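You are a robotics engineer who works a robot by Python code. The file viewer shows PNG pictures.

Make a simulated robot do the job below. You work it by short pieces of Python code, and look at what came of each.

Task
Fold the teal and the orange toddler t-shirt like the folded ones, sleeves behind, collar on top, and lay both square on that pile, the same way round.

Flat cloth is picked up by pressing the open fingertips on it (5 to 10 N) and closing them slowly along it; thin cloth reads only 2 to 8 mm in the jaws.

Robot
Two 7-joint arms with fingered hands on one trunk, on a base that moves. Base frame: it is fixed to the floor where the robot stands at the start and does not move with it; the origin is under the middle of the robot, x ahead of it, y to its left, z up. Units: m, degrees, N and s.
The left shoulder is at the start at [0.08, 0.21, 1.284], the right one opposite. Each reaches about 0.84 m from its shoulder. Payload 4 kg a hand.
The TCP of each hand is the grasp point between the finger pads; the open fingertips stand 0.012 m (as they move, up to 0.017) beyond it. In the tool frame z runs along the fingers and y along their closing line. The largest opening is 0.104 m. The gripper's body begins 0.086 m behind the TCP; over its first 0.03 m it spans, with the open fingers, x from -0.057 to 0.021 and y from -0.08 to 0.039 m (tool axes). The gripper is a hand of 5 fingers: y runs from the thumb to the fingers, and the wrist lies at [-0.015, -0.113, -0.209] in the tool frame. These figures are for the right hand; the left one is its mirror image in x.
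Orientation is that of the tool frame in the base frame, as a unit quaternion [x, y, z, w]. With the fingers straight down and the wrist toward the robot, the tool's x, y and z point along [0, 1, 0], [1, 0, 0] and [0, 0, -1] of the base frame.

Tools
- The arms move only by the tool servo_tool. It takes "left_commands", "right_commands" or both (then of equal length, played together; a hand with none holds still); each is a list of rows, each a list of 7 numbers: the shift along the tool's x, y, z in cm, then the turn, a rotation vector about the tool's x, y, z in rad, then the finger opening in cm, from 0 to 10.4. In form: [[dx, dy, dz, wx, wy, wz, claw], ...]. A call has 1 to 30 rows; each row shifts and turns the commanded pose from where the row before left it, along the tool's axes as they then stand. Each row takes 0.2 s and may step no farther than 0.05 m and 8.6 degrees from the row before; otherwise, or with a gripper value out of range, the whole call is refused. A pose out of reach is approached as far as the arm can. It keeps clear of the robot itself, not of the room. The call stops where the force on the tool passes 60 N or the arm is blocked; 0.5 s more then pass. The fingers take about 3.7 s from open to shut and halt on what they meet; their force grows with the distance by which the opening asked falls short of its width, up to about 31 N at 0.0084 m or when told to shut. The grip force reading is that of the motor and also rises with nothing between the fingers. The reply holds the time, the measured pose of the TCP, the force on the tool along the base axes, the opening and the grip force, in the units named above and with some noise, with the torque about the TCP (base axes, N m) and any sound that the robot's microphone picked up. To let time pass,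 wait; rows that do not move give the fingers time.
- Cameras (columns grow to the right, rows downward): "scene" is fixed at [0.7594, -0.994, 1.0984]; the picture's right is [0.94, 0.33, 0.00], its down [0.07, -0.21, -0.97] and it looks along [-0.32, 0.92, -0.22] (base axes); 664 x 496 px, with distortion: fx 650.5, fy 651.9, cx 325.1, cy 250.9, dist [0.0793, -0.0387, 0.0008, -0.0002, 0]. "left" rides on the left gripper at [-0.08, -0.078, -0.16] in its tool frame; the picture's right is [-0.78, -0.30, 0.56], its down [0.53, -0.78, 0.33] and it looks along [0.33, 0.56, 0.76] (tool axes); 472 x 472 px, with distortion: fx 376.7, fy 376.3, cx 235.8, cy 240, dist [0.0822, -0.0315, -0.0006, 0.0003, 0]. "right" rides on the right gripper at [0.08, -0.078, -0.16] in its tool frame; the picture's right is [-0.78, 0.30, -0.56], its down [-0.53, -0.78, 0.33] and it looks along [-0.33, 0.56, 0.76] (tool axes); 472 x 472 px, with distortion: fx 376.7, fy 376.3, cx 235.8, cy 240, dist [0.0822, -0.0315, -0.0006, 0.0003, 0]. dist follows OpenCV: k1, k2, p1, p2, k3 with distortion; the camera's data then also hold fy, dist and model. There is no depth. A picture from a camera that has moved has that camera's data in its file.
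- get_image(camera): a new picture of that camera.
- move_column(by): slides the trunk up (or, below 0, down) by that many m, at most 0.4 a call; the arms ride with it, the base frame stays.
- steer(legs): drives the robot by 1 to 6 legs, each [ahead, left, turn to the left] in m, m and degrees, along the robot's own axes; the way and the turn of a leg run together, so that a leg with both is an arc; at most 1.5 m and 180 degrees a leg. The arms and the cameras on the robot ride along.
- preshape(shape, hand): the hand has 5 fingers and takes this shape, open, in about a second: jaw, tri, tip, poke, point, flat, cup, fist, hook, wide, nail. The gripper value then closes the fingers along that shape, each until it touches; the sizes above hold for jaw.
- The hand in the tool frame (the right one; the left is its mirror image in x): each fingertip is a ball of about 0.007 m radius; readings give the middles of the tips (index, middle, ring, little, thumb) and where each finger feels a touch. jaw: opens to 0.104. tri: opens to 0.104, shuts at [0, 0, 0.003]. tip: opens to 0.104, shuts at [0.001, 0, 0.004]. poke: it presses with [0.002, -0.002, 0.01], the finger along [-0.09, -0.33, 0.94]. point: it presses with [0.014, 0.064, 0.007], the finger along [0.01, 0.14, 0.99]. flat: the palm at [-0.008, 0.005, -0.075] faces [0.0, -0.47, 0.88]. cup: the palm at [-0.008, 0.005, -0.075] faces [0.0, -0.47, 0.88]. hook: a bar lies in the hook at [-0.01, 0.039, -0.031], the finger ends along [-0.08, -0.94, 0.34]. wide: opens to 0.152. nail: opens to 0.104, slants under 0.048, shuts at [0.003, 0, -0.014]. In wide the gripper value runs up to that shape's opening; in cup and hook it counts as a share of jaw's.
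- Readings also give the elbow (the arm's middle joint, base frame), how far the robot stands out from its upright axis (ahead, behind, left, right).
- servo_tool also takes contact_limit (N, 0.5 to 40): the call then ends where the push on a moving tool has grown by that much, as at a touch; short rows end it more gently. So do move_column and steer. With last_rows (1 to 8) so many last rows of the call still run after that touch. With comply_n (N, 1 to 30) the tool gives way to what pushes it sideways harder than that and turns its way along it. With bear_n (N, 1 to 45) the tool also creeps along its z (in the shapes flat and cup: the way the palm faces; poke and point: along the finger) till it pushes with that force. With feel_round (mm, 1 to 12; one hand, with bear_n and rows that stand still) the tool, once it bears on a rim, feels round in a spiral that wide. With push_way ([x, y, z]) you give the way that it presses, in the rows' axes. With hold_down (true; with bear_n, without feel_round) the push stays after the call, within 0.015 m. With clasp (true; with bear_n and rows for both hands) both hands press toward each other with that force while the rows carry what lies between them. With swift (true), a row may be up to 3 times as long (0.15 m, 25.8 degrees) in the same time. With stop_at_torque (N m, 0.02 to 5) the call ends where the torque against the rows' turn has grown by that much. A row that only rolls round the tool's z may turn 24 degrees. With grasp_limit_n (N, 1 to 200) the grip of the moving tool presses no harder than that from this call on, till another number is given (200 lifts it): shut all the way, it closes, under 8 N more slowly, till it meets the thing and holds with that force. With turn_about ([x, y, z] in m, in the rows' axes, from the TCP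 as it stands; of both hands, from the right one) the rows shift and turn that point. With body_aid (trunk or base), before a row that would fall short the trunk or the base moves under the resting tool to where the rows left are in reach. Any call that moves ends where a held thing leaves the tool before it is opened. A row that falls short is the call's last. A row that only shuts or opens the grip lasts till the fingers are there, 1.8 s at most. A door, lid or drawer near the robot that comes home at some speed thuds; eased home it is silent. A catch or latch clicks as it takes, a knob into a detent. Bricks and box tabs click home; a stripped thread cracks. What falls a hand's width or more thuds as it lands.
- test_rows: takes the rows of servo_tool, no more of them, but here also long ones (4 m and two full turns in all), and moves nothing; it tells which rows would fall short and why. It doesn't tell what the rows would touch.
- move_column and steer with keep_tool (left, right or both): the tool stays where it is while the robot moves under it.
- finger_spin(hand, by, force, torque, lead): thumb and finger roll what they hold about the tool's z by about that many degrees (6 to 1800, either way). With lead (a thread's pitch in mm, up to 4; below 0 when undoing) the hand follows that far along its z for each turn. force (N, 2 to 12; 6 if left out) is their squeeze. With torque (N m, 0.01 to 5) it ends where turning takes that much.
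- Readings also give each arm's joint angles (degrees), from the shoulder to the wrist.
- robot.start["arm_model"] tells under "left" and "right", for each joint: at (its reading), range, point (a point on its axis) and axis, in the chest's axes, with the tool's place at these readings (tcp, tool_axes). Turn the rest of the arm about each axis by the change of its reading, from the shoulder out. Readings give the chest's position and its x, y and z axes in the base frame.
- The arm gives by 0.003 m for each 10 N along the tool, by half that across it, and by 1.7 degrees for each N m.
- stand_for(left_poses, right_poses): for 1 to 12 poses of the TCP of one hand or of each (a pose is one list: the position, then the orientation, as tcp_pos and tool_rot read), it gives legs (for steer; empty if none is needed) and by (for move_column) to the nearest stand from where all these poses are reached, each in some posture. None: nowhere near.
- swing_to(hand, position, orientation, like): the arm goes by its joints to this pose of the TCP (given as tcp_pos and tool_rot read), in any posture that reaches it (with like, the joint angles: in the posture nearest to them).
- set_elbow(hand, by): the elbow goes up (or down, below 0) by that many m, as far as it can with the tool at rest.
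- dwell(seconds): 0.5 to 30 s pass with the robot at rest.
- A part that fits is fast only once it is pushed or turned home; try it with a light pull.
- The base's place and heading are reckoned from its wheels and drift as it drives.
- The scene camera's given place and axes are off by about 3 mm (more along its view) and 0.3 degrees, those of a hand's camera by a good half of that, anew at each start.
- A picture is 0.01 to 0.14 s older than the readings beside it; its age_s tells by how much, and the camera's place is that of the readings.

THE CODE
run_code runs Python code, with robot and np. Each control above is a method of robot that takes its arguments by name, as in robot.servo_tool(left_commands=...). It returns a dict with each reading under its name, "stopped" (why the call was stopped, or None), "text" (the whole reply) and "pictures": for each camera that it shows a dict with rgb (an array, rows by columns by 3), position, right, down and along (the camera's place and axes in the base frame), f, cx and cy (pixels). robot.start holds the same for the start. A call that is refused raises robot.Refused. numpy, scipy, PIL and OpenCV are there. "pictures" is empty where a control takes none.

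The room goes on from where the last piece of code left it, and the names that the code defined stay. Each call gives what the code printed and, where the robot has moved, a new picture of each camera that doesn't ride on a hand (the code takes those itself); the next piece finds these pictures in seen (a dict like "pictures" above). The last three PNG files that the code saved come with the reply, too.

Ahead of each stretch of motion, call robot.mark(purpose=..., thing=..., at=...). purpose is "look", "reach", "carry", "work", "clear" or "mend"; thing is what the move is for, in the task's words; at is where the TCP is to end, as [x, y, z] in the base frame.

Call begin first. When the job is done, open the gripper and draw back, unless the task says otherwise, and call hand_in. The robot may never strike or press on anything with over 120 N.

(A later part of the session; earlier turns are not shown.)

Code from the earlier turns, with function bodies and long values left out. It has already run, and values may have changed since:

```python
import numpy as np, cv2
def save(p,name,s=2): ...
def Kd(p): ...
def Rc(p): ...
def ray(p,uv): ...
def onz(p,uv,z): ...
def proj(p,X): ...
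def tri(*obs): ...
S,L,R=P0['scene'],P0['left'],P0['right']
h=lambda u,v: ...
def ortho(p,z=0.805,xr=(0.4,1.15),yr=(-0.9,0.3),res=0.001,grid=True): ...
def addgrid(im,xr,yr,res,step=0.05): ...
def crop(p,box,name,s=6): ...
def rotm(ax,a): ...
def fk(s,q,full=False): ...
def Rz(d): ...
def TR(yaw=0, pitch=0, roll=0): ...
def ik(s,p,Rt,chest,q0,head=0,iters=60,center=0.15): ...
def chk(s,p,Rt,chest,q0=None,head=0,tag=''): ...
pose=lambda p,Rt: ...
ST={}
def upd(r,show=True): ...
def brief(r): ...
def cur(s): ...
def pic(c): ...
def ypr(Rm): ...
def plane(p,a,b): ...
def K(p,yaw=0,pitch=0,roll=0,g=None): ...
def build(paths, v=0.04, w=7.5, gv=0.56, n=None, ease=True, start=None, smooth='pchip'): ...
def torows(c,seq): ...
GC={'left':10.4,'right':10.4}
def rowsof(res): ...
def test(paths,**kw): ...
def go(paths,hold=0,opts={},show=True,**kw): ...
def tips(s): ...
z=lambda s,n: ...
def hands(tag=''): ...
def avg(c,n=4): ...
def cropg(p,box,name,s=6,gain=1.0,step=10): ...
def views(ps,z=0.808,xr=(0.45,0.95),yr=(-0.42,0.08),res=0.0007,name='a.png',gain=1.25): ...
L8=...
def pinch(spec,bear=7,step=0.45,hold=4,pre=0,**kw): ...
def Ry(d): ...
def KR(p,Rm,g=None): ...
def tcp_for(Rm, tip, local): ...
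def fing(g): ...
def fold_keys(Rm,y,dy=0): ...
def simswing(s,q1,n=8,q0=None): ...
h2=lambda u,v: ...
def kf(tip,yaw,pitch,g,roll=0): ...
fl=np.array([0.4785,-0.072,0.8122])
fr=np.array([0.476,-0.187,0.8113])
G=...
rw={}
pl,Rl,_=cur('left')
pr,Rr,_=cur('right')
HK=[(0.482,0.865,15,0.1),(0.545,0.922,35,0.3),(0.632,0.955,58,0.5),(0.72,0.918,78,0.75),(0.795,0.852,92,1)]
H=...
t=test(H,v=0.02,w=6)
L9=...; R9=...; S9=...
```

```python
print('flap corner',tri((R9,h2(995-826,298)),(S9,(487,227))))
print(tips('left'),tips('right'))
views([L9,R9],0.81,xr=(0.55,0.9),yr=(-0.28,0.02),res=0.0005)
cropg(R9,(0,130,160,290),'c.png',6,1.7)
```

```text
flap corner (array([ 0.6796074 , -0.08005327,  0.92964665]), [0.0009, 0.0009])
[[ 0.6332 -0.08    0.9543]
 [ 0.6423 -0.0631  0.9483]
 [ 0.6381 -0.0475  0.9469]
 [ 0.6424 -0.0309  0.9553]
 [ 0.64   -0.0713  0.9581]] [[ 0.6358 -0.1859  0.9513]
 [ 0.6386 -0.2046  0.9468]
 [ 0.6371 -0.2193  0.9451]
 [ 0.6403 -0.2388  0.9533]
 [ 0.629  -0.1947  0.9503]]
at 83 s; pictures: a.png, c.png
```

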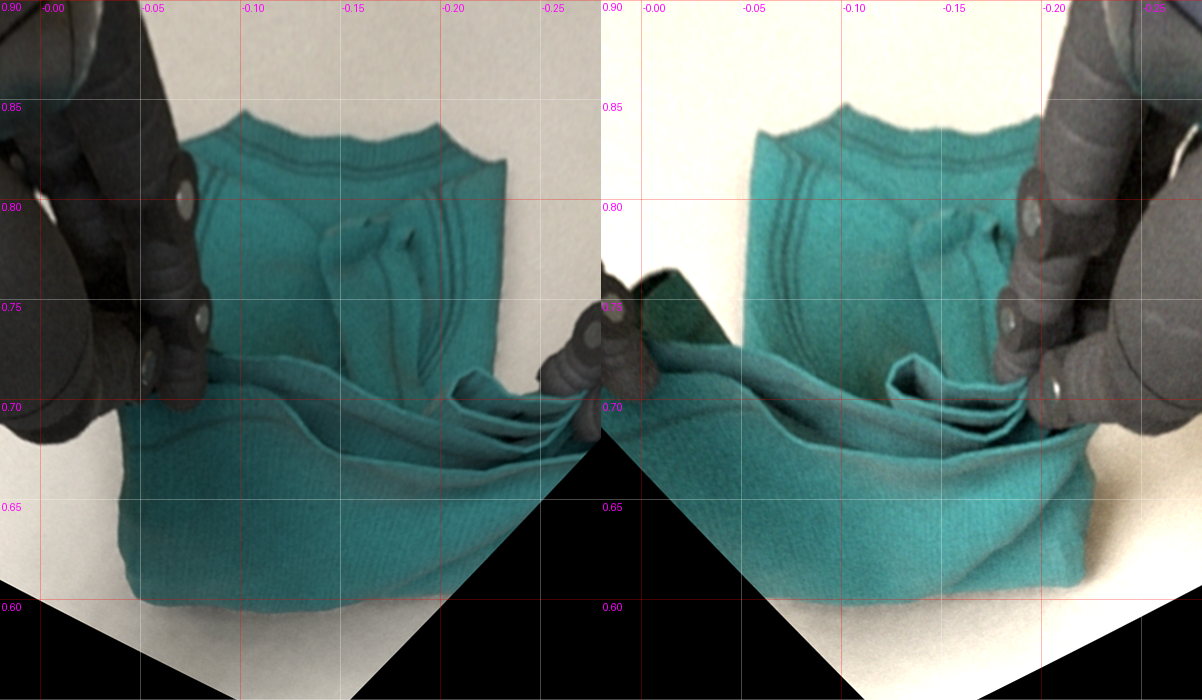

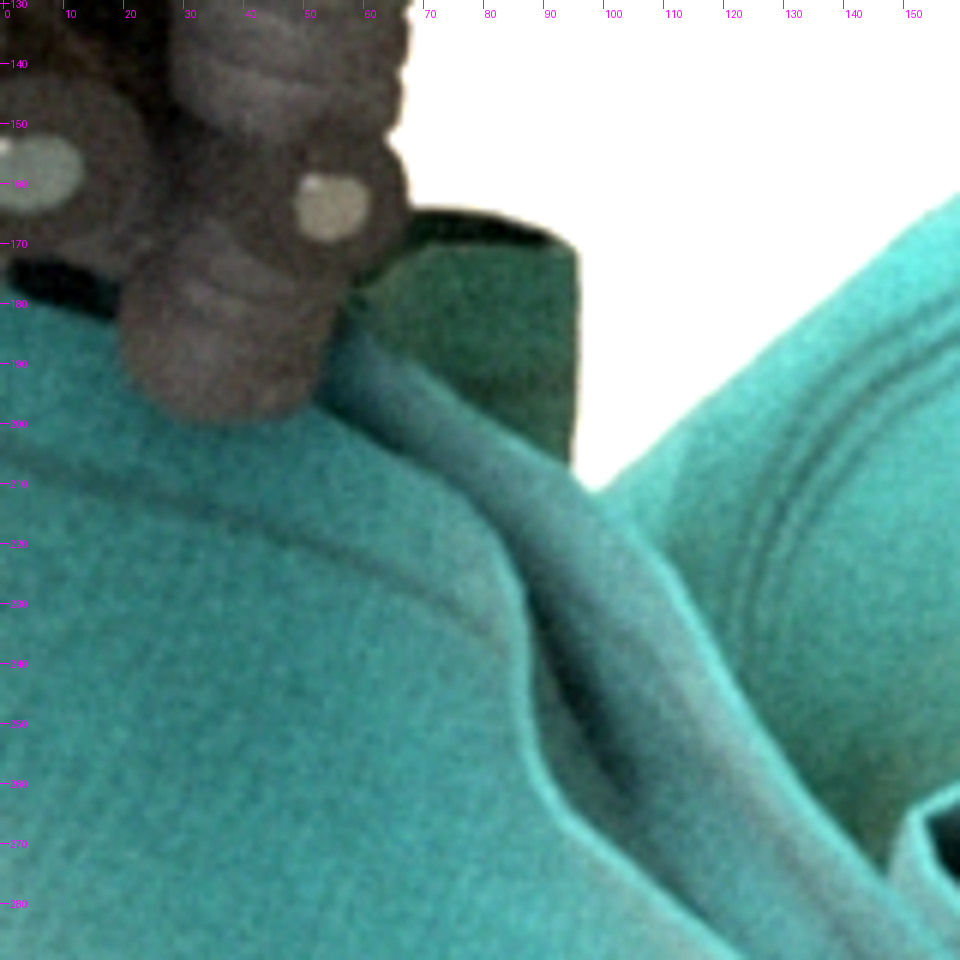

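```python
HK=[(0.712,0.925,76,-0.018),(0.772,0.884,87,-0.028),(0.800,0.848,92,-0.011)]
yl0,yr0=cur('left')[0][1],cur('right')[0][1]
H={'left':[KR((x+0.004*(i+1)/3,yl0+dy,zz),Rz(-3*(i+1)/3)@Ry(th)@Rl,0) for i,(x,zz,th,dy) in enumerate(HK)],'right':[KR((x-0.004*(i+1)/3,yr0+dy,zz),Rz(-3*(i+1)/3)@Ry(th)@Rr,0) for i,(x,zz,th,dy) in enumerate(HK)]}
t=test(H,v=0.016,w=6)
if 'every row is in reach' in t['text']:
    r=go(H,v=0.016,w=6)
    L9,R9=hands(); S9=pic('scene'); cropg(S9,(405,240,664,400),'b.png',5,1.3,20); views([L9,R9],0.82,xr=(0.55,0.9),yr=(-0.28,0.02),res=0.0005)
```

```text
15 rows: every row is in reach
left fingertips at the last pose, as now bent (base frame): [[0.805, -0.091, 0.847], [0.809, -0.074, 0.836], [0.806, -0.059, 0.838], [0.815, -0.043, 0.843], [0.813, -0.084, 0.846]]
right fingertips at the last pose, as now bent (base frame): [[0.798, -0.197, 0.843], [0.798, -0.215, 0.838], [0.794, -0.231, 0.837], [0.801, -0.25, 0.842], [0.792, -0.206, 0.846]]
t 86.8 stopped None
  left [0.8045, -0.0845, 0.8471] ypr [-13.9, -30.1, -22.8] F [1.1, -1.5, -1.7] w 0.0 gf 31.1 q [4, 59, -37, 36, 49, -79, 14] elb [0.536, 0.108, 1.055]
  right [0.7958, -0.2056, 0.8474] ypr [8.5, -29.7, 23.7] F [1.3, -2.0, 0.9] w 0.0 gf 31.0 q [9, 53, -34, 46, 44, -82, 18] elb [0.513, -0.387, 1.031]
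   err left [ 0.0005  0.0004 -0.0009]
   err right [-0.0002  0.0002 -0.0006]
left joints allow a turn about the tool's z of: [40.0, -50.0]
right joints allow a turn about the tool's z of: [60.0, -50.0]
at 87 s; pictures: scene, hands.png, b.png, a.png
```

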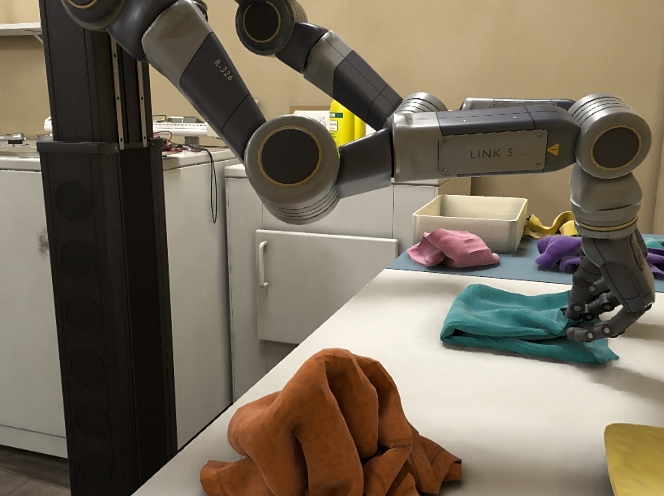

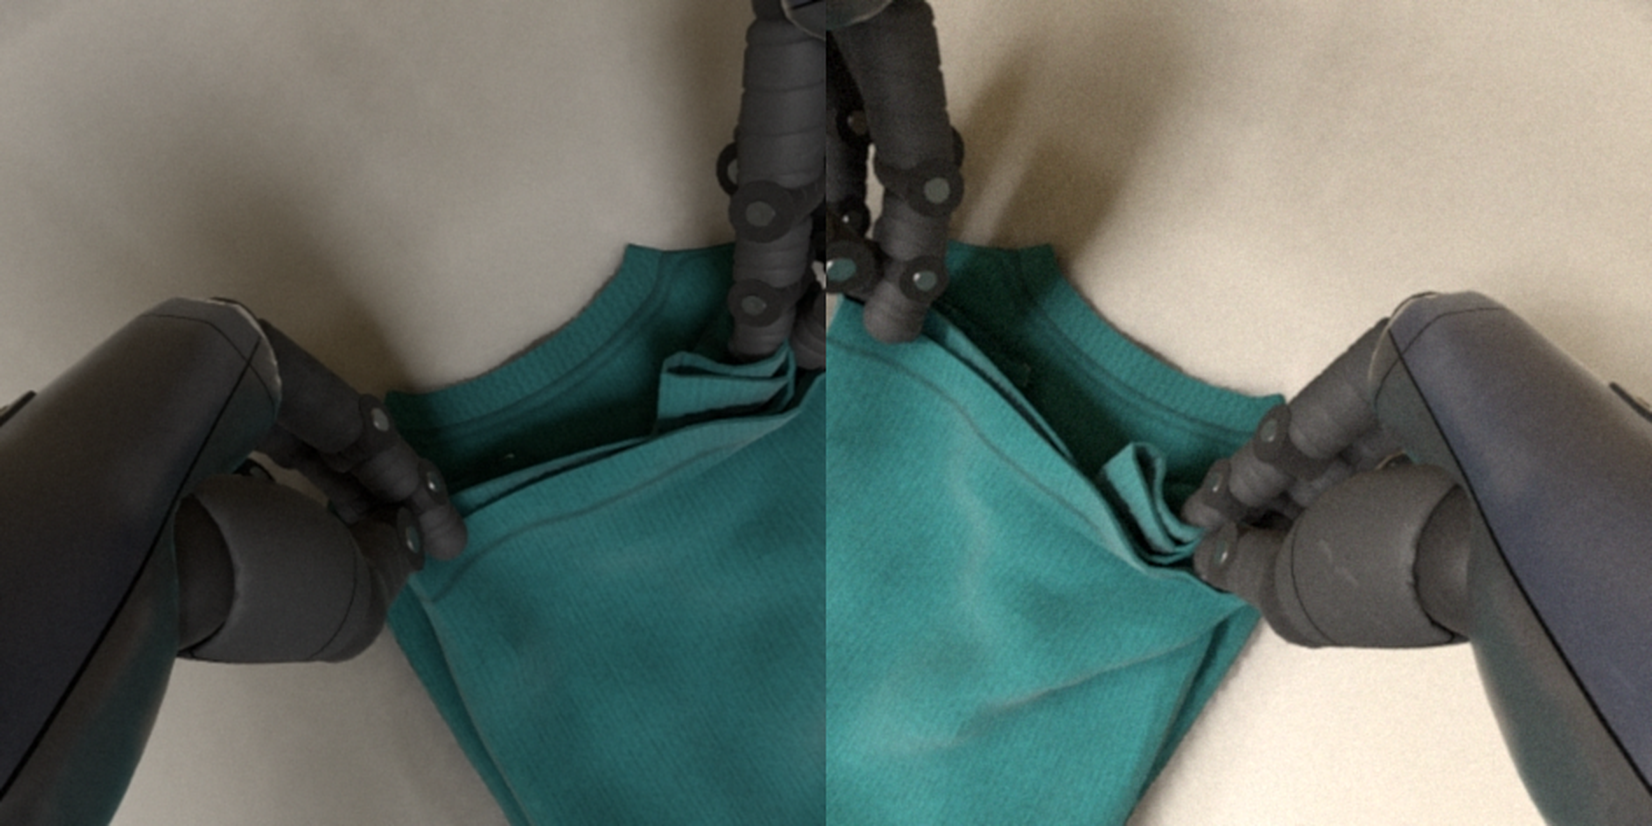

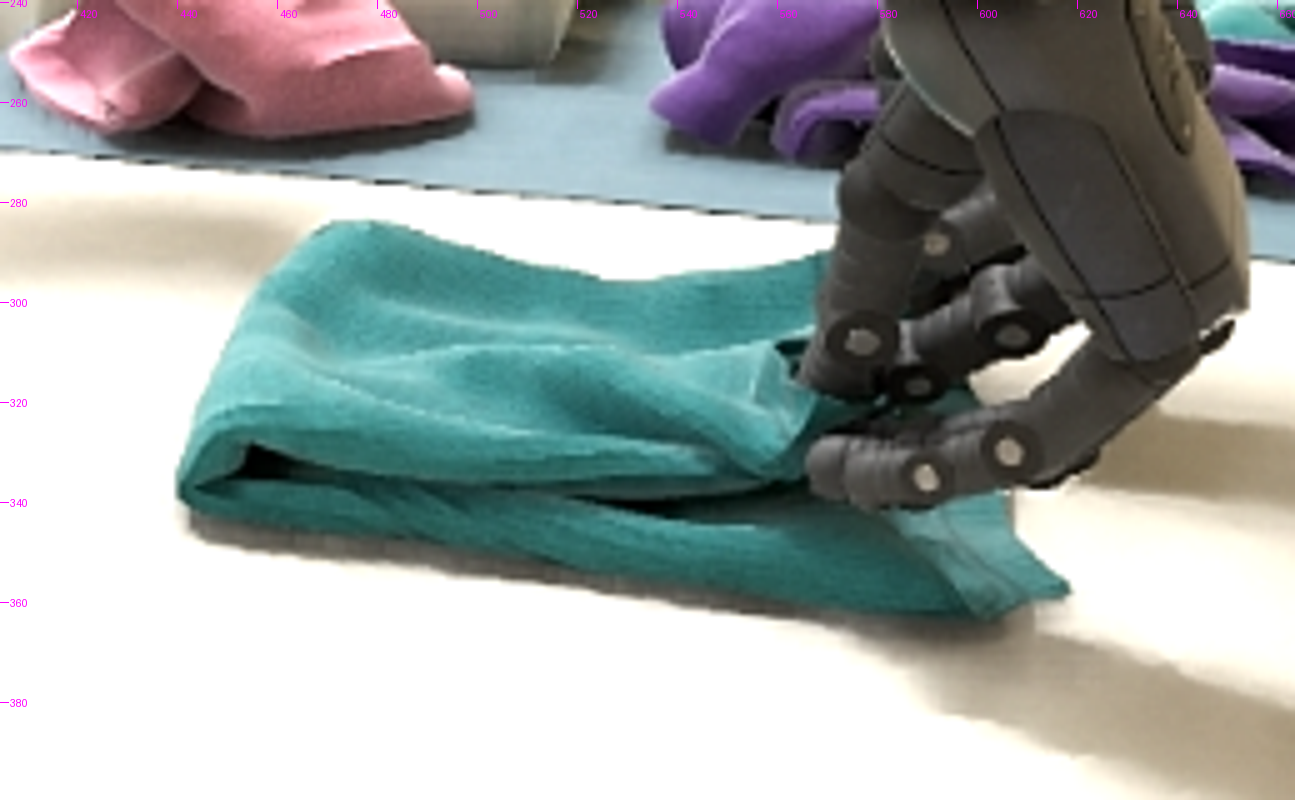

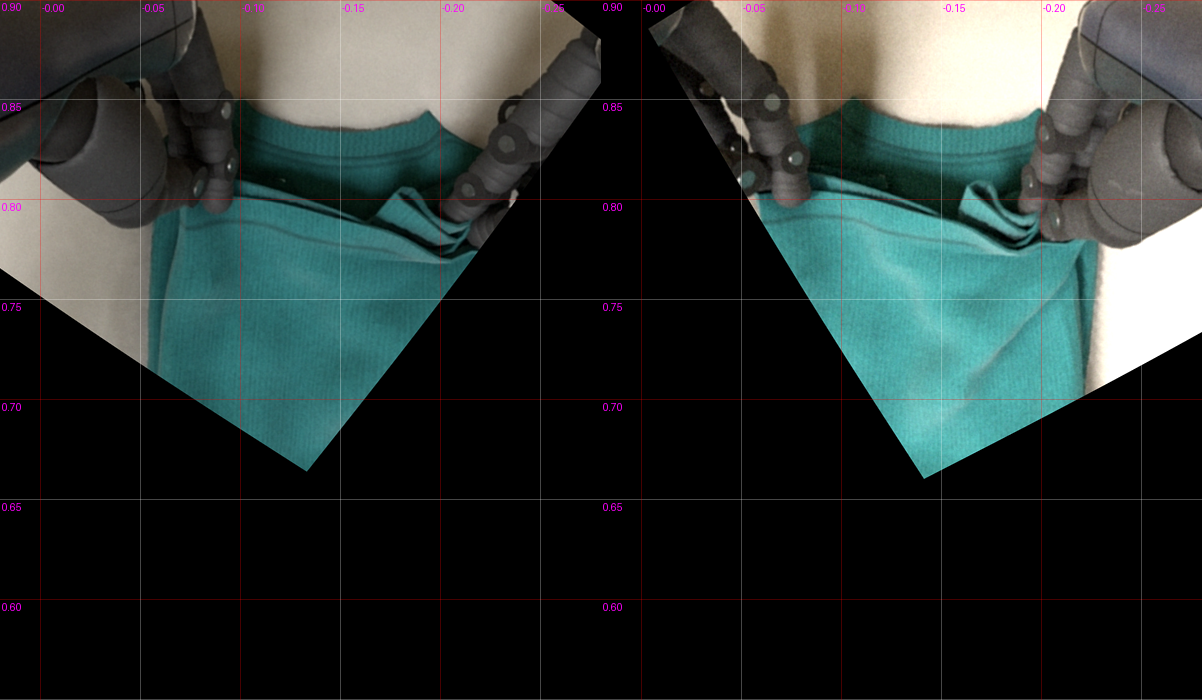

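```python
pl,Rl2,_=cur('left'); pr,Rr2,_=cur('right')
r=go({'left':[KR(pl+[0.011,0,-0.004],Rl2,0)],'right':[KR(pr+[0.019,0,-0.005],Rr2,0)]},v=0.008,show=False)
robot.mark(purpose='clear',thing='teal t-shirt: let go of the hem',at=[0.80,-0.14,0.96])
pl,_,_=cur('left'); pr,_,_=cur('right')
def rel(p,Rm,sg): return [KR(p+[0.008,0,0.001],Ry(-3)@Rm,1.5),KR(p+[0.024,0,0.0],Ry(-18)@Rm,2.2),KR(p+[0.045,0,0.0],Ry(-30)@Rm,2.4),KR(p+[0.045,sg*0.01,0.05],Ry(-36)@Rm,3.4)]
F={'left':rel(pl,Rl2,1)+[K((0.76,-0.04,0.98),-35,5,0,6)],'right':rel(pr,Rr2,-1)+[K((0.74,-0.28,0.99),30,5,0,6)]}
t=test(F,v=0.025,gv=0.5,w=7)
if 'every row is in reach' in t['text']:
    r=go(F,v=0.025,gv=0.5,w=7)
    L9,R9=hands(); S9=pic('scene'); cropg(S9,(405,240,664,400),'b.png',5,1.3,20); views([L9,R9],0.82,xr=(0.55,0.9),yr=(-0.28,0.02),res=0.0005)
```

```text
18 rows: every row is in reach
left fingertips at the last pose, as now bent (base frame): [[0.759, -0.046, 0.979], [0.775, -0.037, 0.976], [0.777, -0.017, 0.981], [0.786, -0.006, 0.994], [0.768, -0.044, 0.985]]
right fingertips at the last pose, as now bent (base frame): [[0.741, -0.27, 0.986], [0.751, -0.286, 0.986], [0.753, -0.302, 0.989], [0.761, -0.316, 1.003], [0.738, -0.281, 0.987]]
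t 93.5 stopped None
  left [0.76, -0.0395, 0.9807] ypr [-34.9, 4.8, -0.3] F [0.0, -1.3, -0.1] w 0.0588 gf 0.1 q [28, 46, -48, 95, 41, -81, -2] elb [0.461, 0.19, 1.004]
  right [0.7401, -0.2791, 0.9895] ypr [30.4, 4.7, 0.1] F [0.9, -0.3, -0.2] w 0.0607 gf 0.1 q [34, 40, -41, 102, 39, -88, -6] elb [0.433, -0.453, 0.986]
   err left [0.     0.0005 0.0007]
   err right [ 0.0001  0.0009 -0.0005]
left joints allow a turn about the tool's z of: [160.0, -80.0]
right joints allow a turn about the tool's z of: [70.0, -170.0]
at 94 s; pictures: scene, hands.png, b.png, a.png
```

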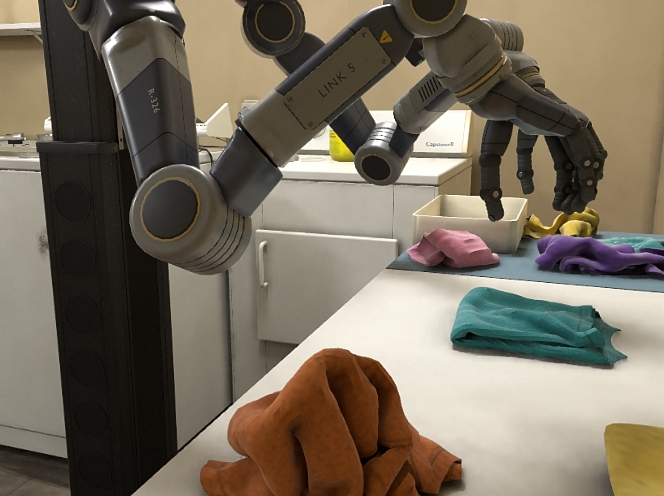

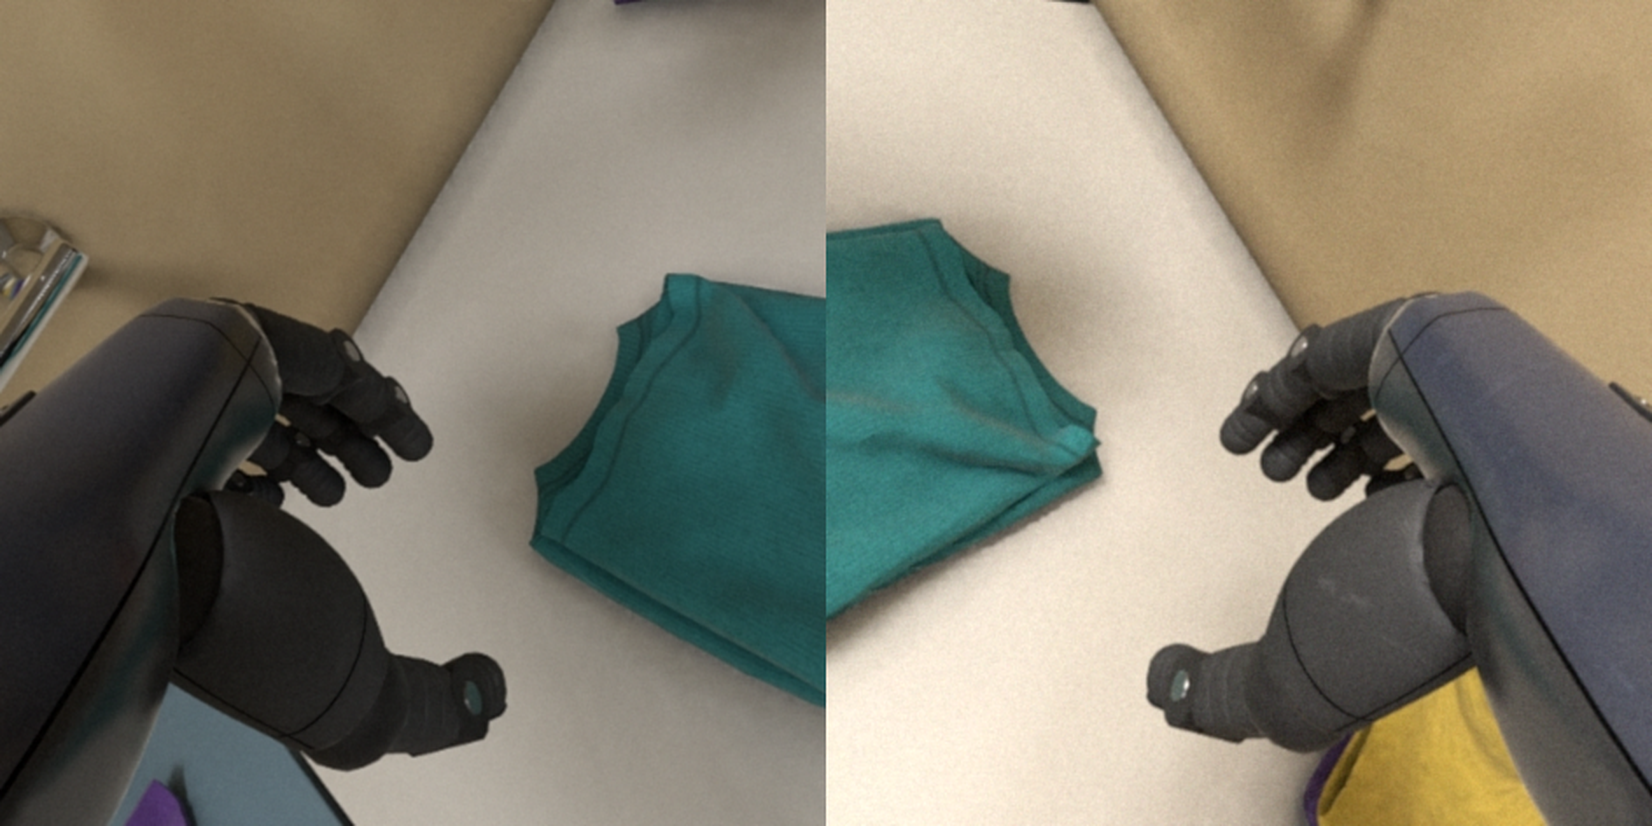

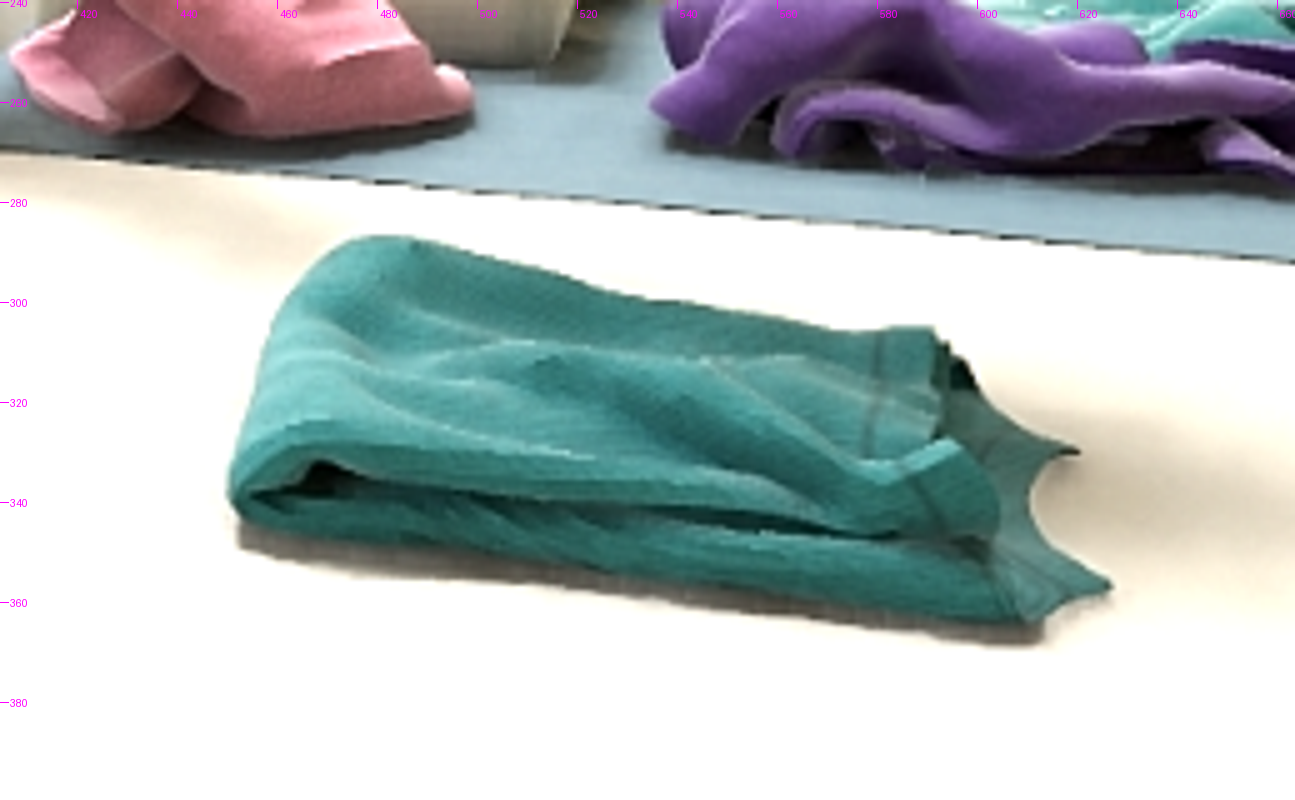

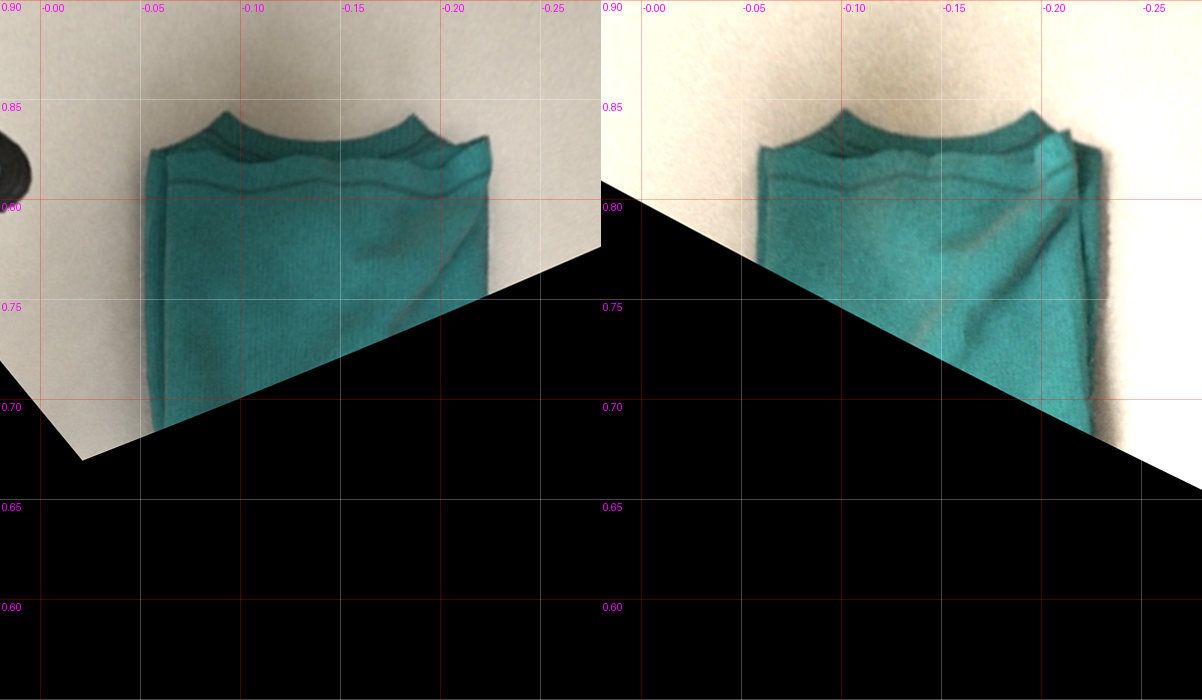

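```python
print('floor',[onz(L8,h2(*uv),0).round(2) for uv in [(737,250),(640,330),(545,398)]])
for zz in (0.25,0.3,0.35): print('rim',zz,[onz(L8,h2(*uv),zz).round(2) for uv in [(770,95),(745,150),(510,365),(640,0)]], [onz(R,h(*uv),zz).round(2) for uv in [(428,662),(385,790)]])
print(tri((L8,h2(590,268)),(R,h(440,910))))
print([onz(S9,uv,0.815).round(3) for uv in [(450,337),(452,325)]],onz(S9,(476,287),0.84).round(3))
c0=np.array([0.738,-0.141,0.82]); c1=np.array([0.64,-0.25,0.82])
for y0 in (95,105,115,125):
    ks=[K(c0+[0,0,0.05],y0,0,0,10.4),K(c0,y0,0,0,10.4)]+[K(c0+(c1-c0)*f,y0-180*f,0,0,10.4) for f in np.linspace(0,1,7)[1:]]
    print(y0); test({'left':[K((0.70,0.10,0.98),-30,5,0,6)]*len(ks),'right':ks},gv=5)
```

```text
floor [array([ 0.25, -0.79,  0.  ]), array([ 0.43, -0.76,  0.  ]), array([ 0.61, -0.75,  0.  ])]
rim 0.25 [array([ 0.17, -0.79,  0.25]), array([ 0.22, -0.74,  0.25]), array([ 0.58, -0.68,  0.25]), array([ 0.19, -1.07,  0.25])] [array([ 0.68, -0.7 ,  0.25]), array([ 0.5 , -0.71,  0.25])]
rim 0.3 [array([ 0.19, -0.75,  0.3 ]), array([ 0.24, -0.7 ,  0.3 ]), array([ 0.57, -0.64,  0.3 ]), array([ 0.2 , -1.01,  0.3 ])] [array([ 0.66, -0.68,  0.3 ]), array([ 0.49, -0.68,  0.3 ])]
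rim 0.35 [array([ 0.21, -0.7 ,  0.35]), array([ 0.25, -0.67,  0.35]), array([ 0.56, -0.61,  0.35]), array([ 0.22, -0.94,  0.35])] [array([ 0.64, -0.66,  0.35]), array([ 0.48, -0.66,  0.35])]
(array([ 0.44871464, -1.17038293, -0.30762351]), [0.017, 0.017])
[array([ 0.654, -0.222,  0.815]), array([ 0.65 , -0.176,  0.815])] [ 0.668 -0.073  0.84 ]
95
36 rows: every row is in reach
left fingertips at the last pose, as now bent (base frame): [[0.73, 0.076, 0.979], [0.738, 0.091, 0.979], [0.747, 0.105, 0.983], [0.755, 0.118, 0.995], [0.668, 0.119, 0.973]]
right fingertips at the last pose, as now bent (base frame): [[0.649, -0.286, 0.816], [0.632, -0.288, 0.816], [0.616, -0.29, 0.82], [0.602, -0.292, 0.832], [0.636, -0.212, 0.817]]
105
37 rows: every row is in reach
left fingertips at the last pose, as now bent (base frame): [[0.73, 0.076, 0.979], [0.738, 0.091, 0.979], [0.747, 0.105, 0.983], [0.756, 0.118, 0.996], [0.668, 0.119, 0.973]]
right fingertips at the last pose, as now bent (base frame): [[0.656, -0.284, 0.816], [0.639, -0.288, 0.816], [0.623, -0.294, 0.82], [0.61, -0.298, 0.832], [0.63, -0.213, 0.817]]
115
39 rows: every row is in reach
left fingertips at the last pose, as now bent (base frame): [[0.73, 0.076, 0.979], [0.738, 0.091, 0.979], [0.747, 0.105, 0.983], [0.755, 0.118, 0.996], [0.668, 0.119, 0.973]]
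right fingertips at the last pose, as now bent (base frame): [[0.661, -0.281, 0.817], [0.646, -0.288, 0.817], [0.631, -0.296, 0.821], [0.618, -0.303, 0.833], [0.624, -0.216, 0.817]]
125
40 rows: every row is in reach
left fingertips at the last pose, as now bent (base frame): [[0.73, 0.076, 0.979], [0.738, 0.091, 0.979], [0.747, 0.105, 0.983], [0.756, 0.118, 0.995], [0.668, 0.119, 0.973]]
right fingertips at the last pose, as now bent (base frame): [[0.666, -0.277, 0.816], [0.652, -0.286, 0.816], [0.639, -0.297, 0.82], [0.628, -0.306, 0.832], [0.618, -0.219, 0.817]]
at 94 s; pictures: scene
```

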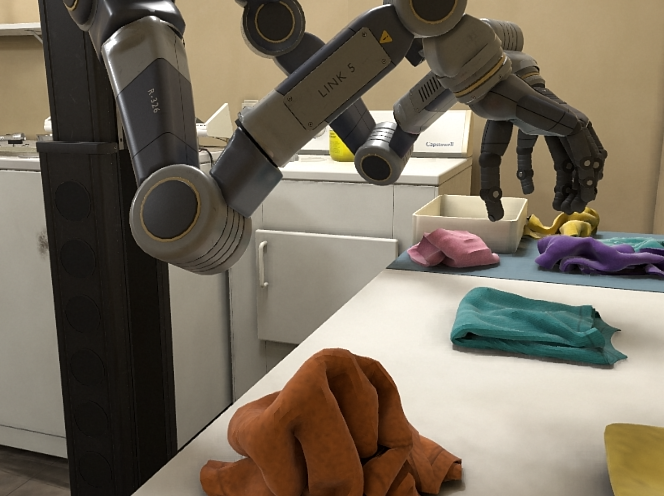

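```python
robot.mark(purpose='reach',thing='folded teal t-shirt',at=[0.745,-0.142,0.825])
c0=np.array([0.742,-0.143,0.0])
F={'left':[K((0.70,0.04,0.99),-35,0,0,6),K((0.66,0.07,1.0),-35,-5,0,6),K((0.66,0.07,1.0),-35,-5,0,6)],
   'right':[K((0.742,-0.19,0.92),85,2,0,9),K(c0+[0,0,0.86],115,0,0,10.4),K(c0+[0,0,0.832],115,0,0,10.4)]}
t=test(F,v=0.03)
if 'every row is in reach' in t['text']:
    r=go(F,v=0.03)
    r=upd(robot.servo_tool(right_commands=z('right',6),bear_n=4)); print(ST.get('right_mean force'),tips('right'))
    L9,R9=hands(); S9=pic('scene'); cropg(S9,(405,240,664,400),'b.png',5,1.3,20)
```

```text
14 rows: every row is in reach
left fingertips at the last pose, as now bent (base frame): [[0.687, 0.044, 0.992], [0.697, 0.058, 0.992], [0.708, 0.071, 0.996], [0.719, 0.082, 1.008], [0.629, 0.092, 1.0]]
right fingertips at the last pose, as now bent (base frame): [[0.722, -0.112, 0.828], [0.737, -0.105, 0.828], [0.752, -0.097, 0.832], [0.765, -0.09, 0.844], [0.76, -0.177, 0.83]]
t 97.3 stopped None
  left [0.6608, 0.0704, 0.9997] ypr [-35.2, -4.8, 0.3] F [1.7, -1.0, -1.8] w 0.059 gf 0.0 q [47, 43, -46, 112, 50, -104, -8] elb [0.411, 0.232, 0.995]
  right [0.7435, -0.1432, 0.8325] ypr [114.6, -0.3, -0.2] F [1.2, -0.5, 0.9] w 0.1007 gf 0.0 q [4, 57, -47, 39, 75, -87, -93] elb [0.53, -0.371, 1.048]
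   err left [ 0.0008  0.0004 -0.0003]
   err right [ 0.0015 -0.0002  0.0005]
left joints allow a turn about the tool's z of: [180.0, -50.0]
right joints allow a turn about the tool's z of: [220.0, -30.0]
t 99.2 stopped None
  left [0.6608, 0.0705, 0.9996] ypr [-35.1, -4.7, 0.2] F [1.7, -1.0, -1.8] w 0.059 gf 0.1 q [47, 43, -46, 112, 50, -104, -8] elb [0.411, 0.232, 0.995]
  right [0.7431, -0.1427, 0.8256] ypr [114.7, -0.3, -0.2] F [1.1, -1.1, 0.8] w 0.1007 gf 0.1 q [4, 56, -47, 38, 74, -87, -94] elb [0.529, -0.37, 1.047]
[0.98, -0.97, 0.64] [[ 0.7153 -0.0963  0.8209]
 [ 0.729  -0.0847  0.8219]
 [ 0.7448 -0.0778  0.8258]
 [ 0.7579 -0.0733  0.8446]
 [ 0.7682 -0.1959  0.8232]]
at 101 s; pictures: scene, hands.png, b.png
```

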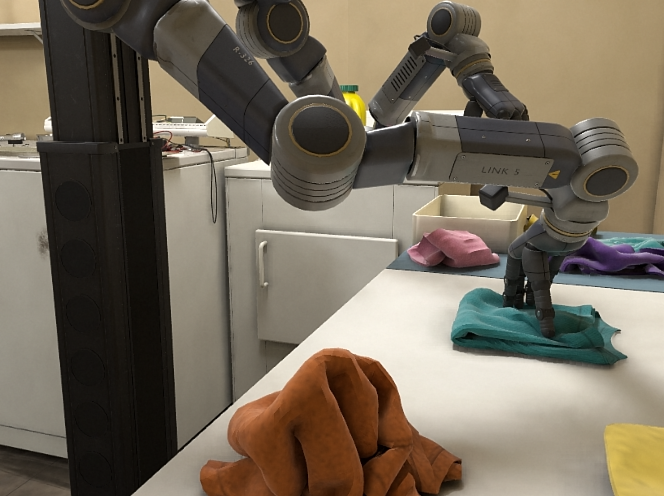

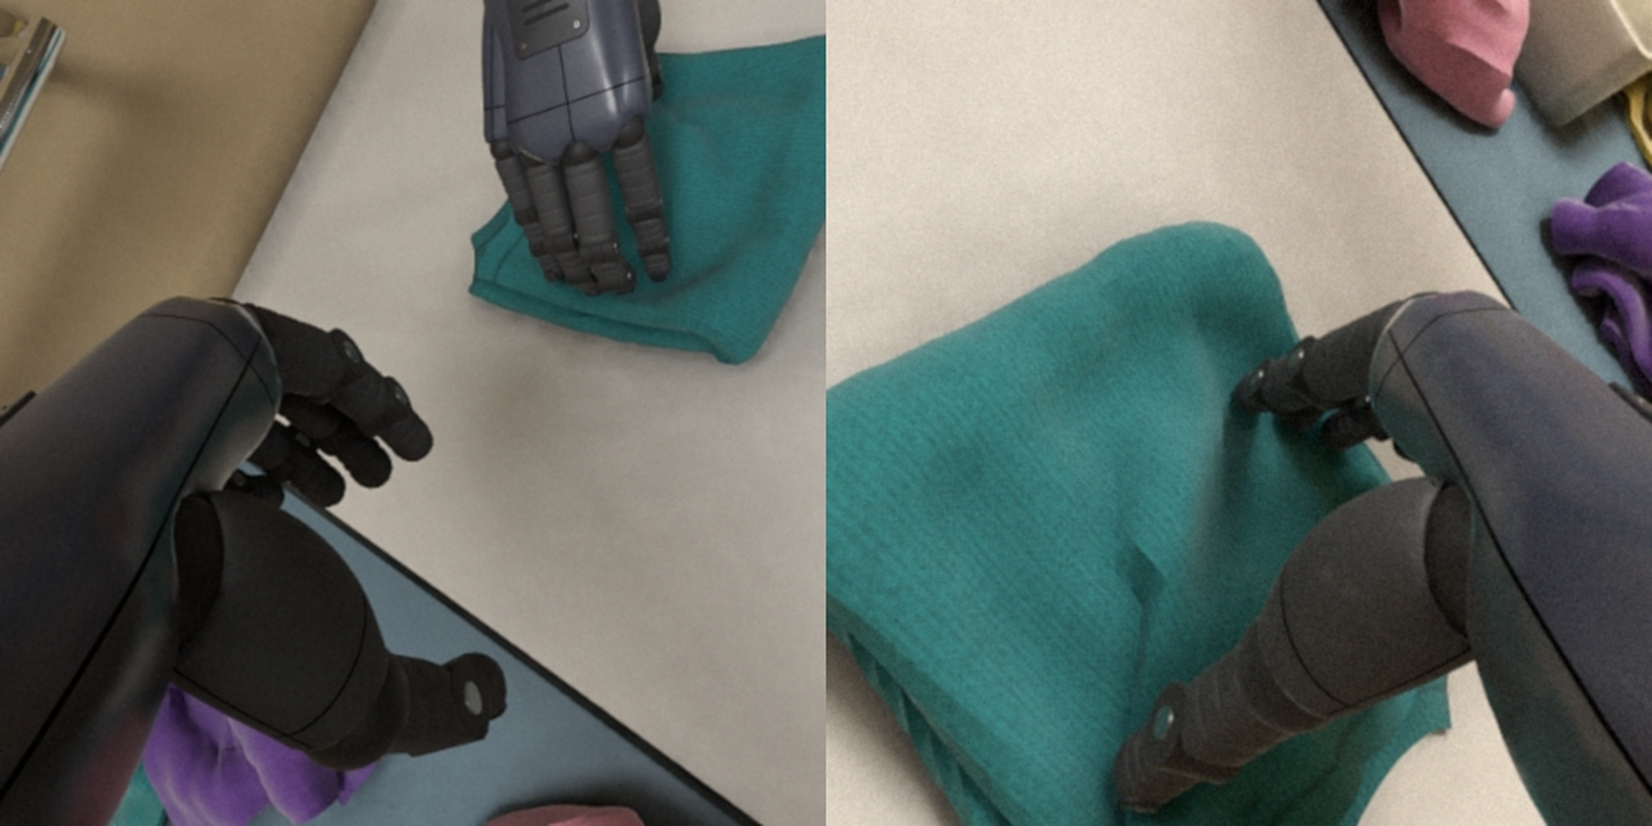

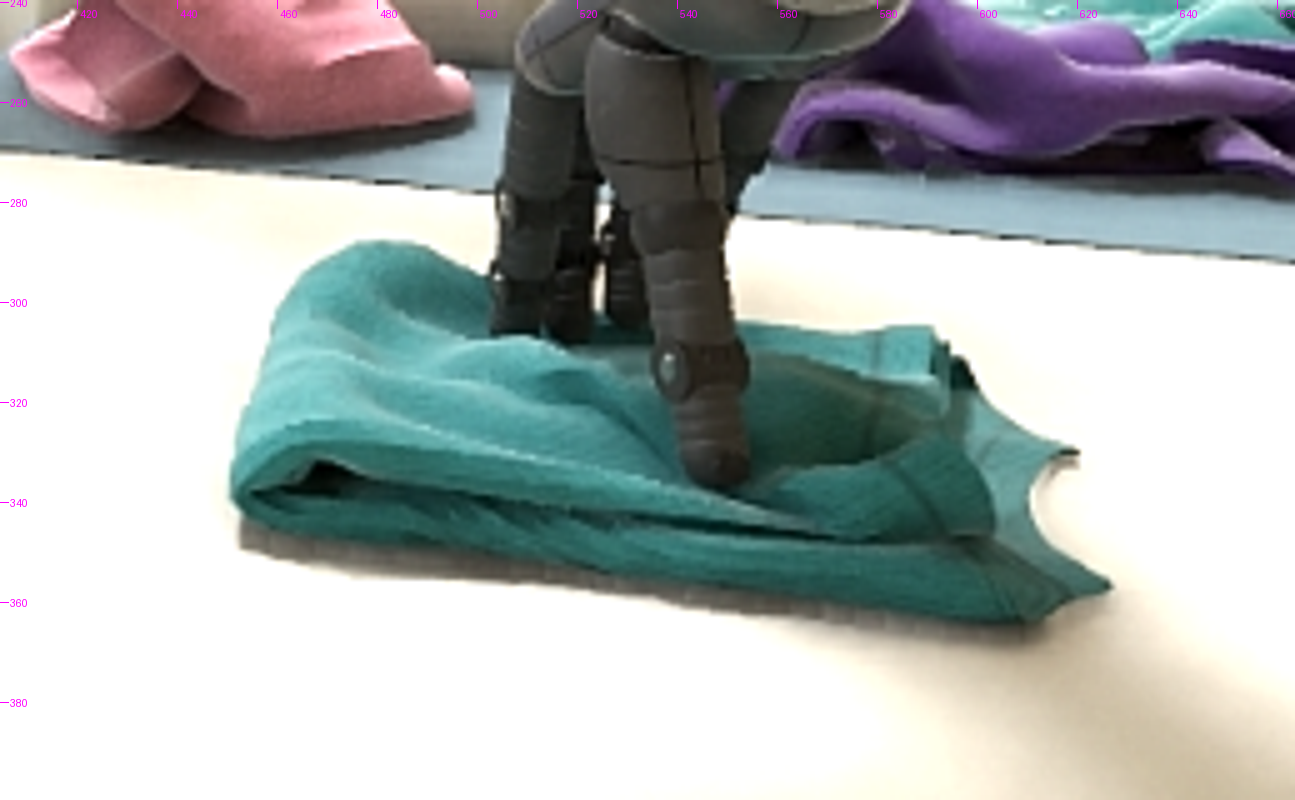

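```python
robot.mark(purpose='work',thing='folded teal t-shirt: turn it half round',at=[0.64,-0.25,0.82])
r=upd(robot.servo_tool(right_commands=z('right',6),bear_n=4)); print(ST.get('right_mean force'),tips('right'))
p0,R_0,_=cur('right'); zc=p0[2]
c1=np.array([0.64,-0.25,zc])
def rotkeys(f0,f1,n): return [KR(p0+(c1-p0)*f,Rz(-180*f)@R_0,10.4) for f in np.linspace(f0,f1,n+1)[1:]]
if ST['right_ft_force'][2]>2.5:
    r=go({'right':rotkeys(0,0.22,2)},w=5)
    L9,R9=hands(); S9=pic('scene'); cropg(S9,(405,240,664,400),'b.png',5,1.3,20)
```

```text
t 103.1 stopped None
  left [0.6608, 0.0705, 0.9996] ypr [-35.1, -4.7, 0.2] F [1.6, -1.0, -1.9] w 0.059 gf 0.1 q [47, 43, -46, 112, 50, -104, -8] elb [0.411, 0.232, 0.995]
  right [0.7435, -0.1425, 0.821] ypr [114.6, -0.3, -0.2] F [0.5, -1.5, 1.5] w 0.1038 gf 0.0 q [3, 56, -47, 37, 74, -86, -95] elb [0.529, -0.368, 1.046]
[0.69, -1.24, 1.29] [[ 0.7133 -0.0908  0.8183]
 [ 0.7295 -0.0845  0.8173]
 [ 0.7454 -0.0776  0.8212]
 [ 0.7584 -0.0731  0.84  ]
 [ 0.7682 -0.1971  0.8191]]
at 103 s; pictures: scene
```

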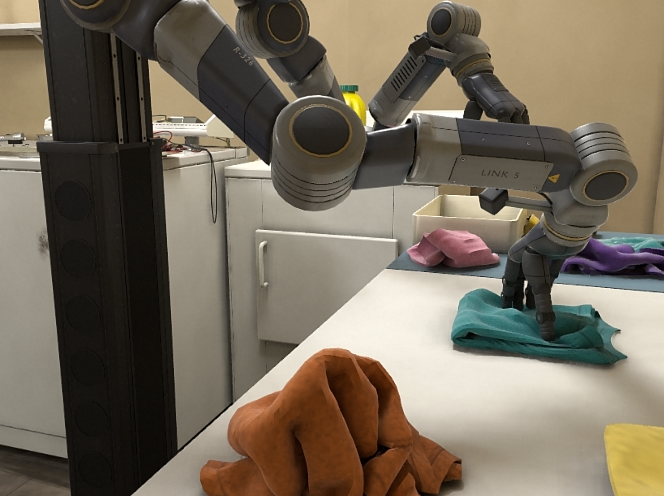

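```python
p0,R_0,_=cur('right'); p0[2]=0.8178; c1=np.array([0.64,-0.25,p0[2]])
r=go({'right':[KR(p0,R_0,10.4)]+rotkeys(0,0.22,2)},w=5,v=0.006 if False else 0.02,hold=1)
L9,R9=hands(); S9=pic('scene'); cropg(S9,(405,240,664,400),'b.png',5,1.3,20)
```

```text
t 106.6 stopped None
  left [0.6607, 0.0703, 0.9998] ypr [-35.2, -4.8, 0.3] F [1.7, -1.0, -1.8] w 0.059 gf 0.0 q [47, 43, -46, 112, 50, -103, -8] elb [0.411, 0.232, 0.995]
  right [0.7208, -0.1665, 0.8192] ypr [75.3, 0.0, -0.3] F [-0.3, 0.2, 5.2] w 0.0911 gf 0.2 q [20, 36, -47, 72, 55, -74, -53] elb [0.438, -0.411, 0.973]
   err right [ 0.0001 -0.0004  0.0014]
right joints allow a turn about the tool's z of: [210.0, -90.0]
at 110 s; pictures: scene, hands.png, b.png
```

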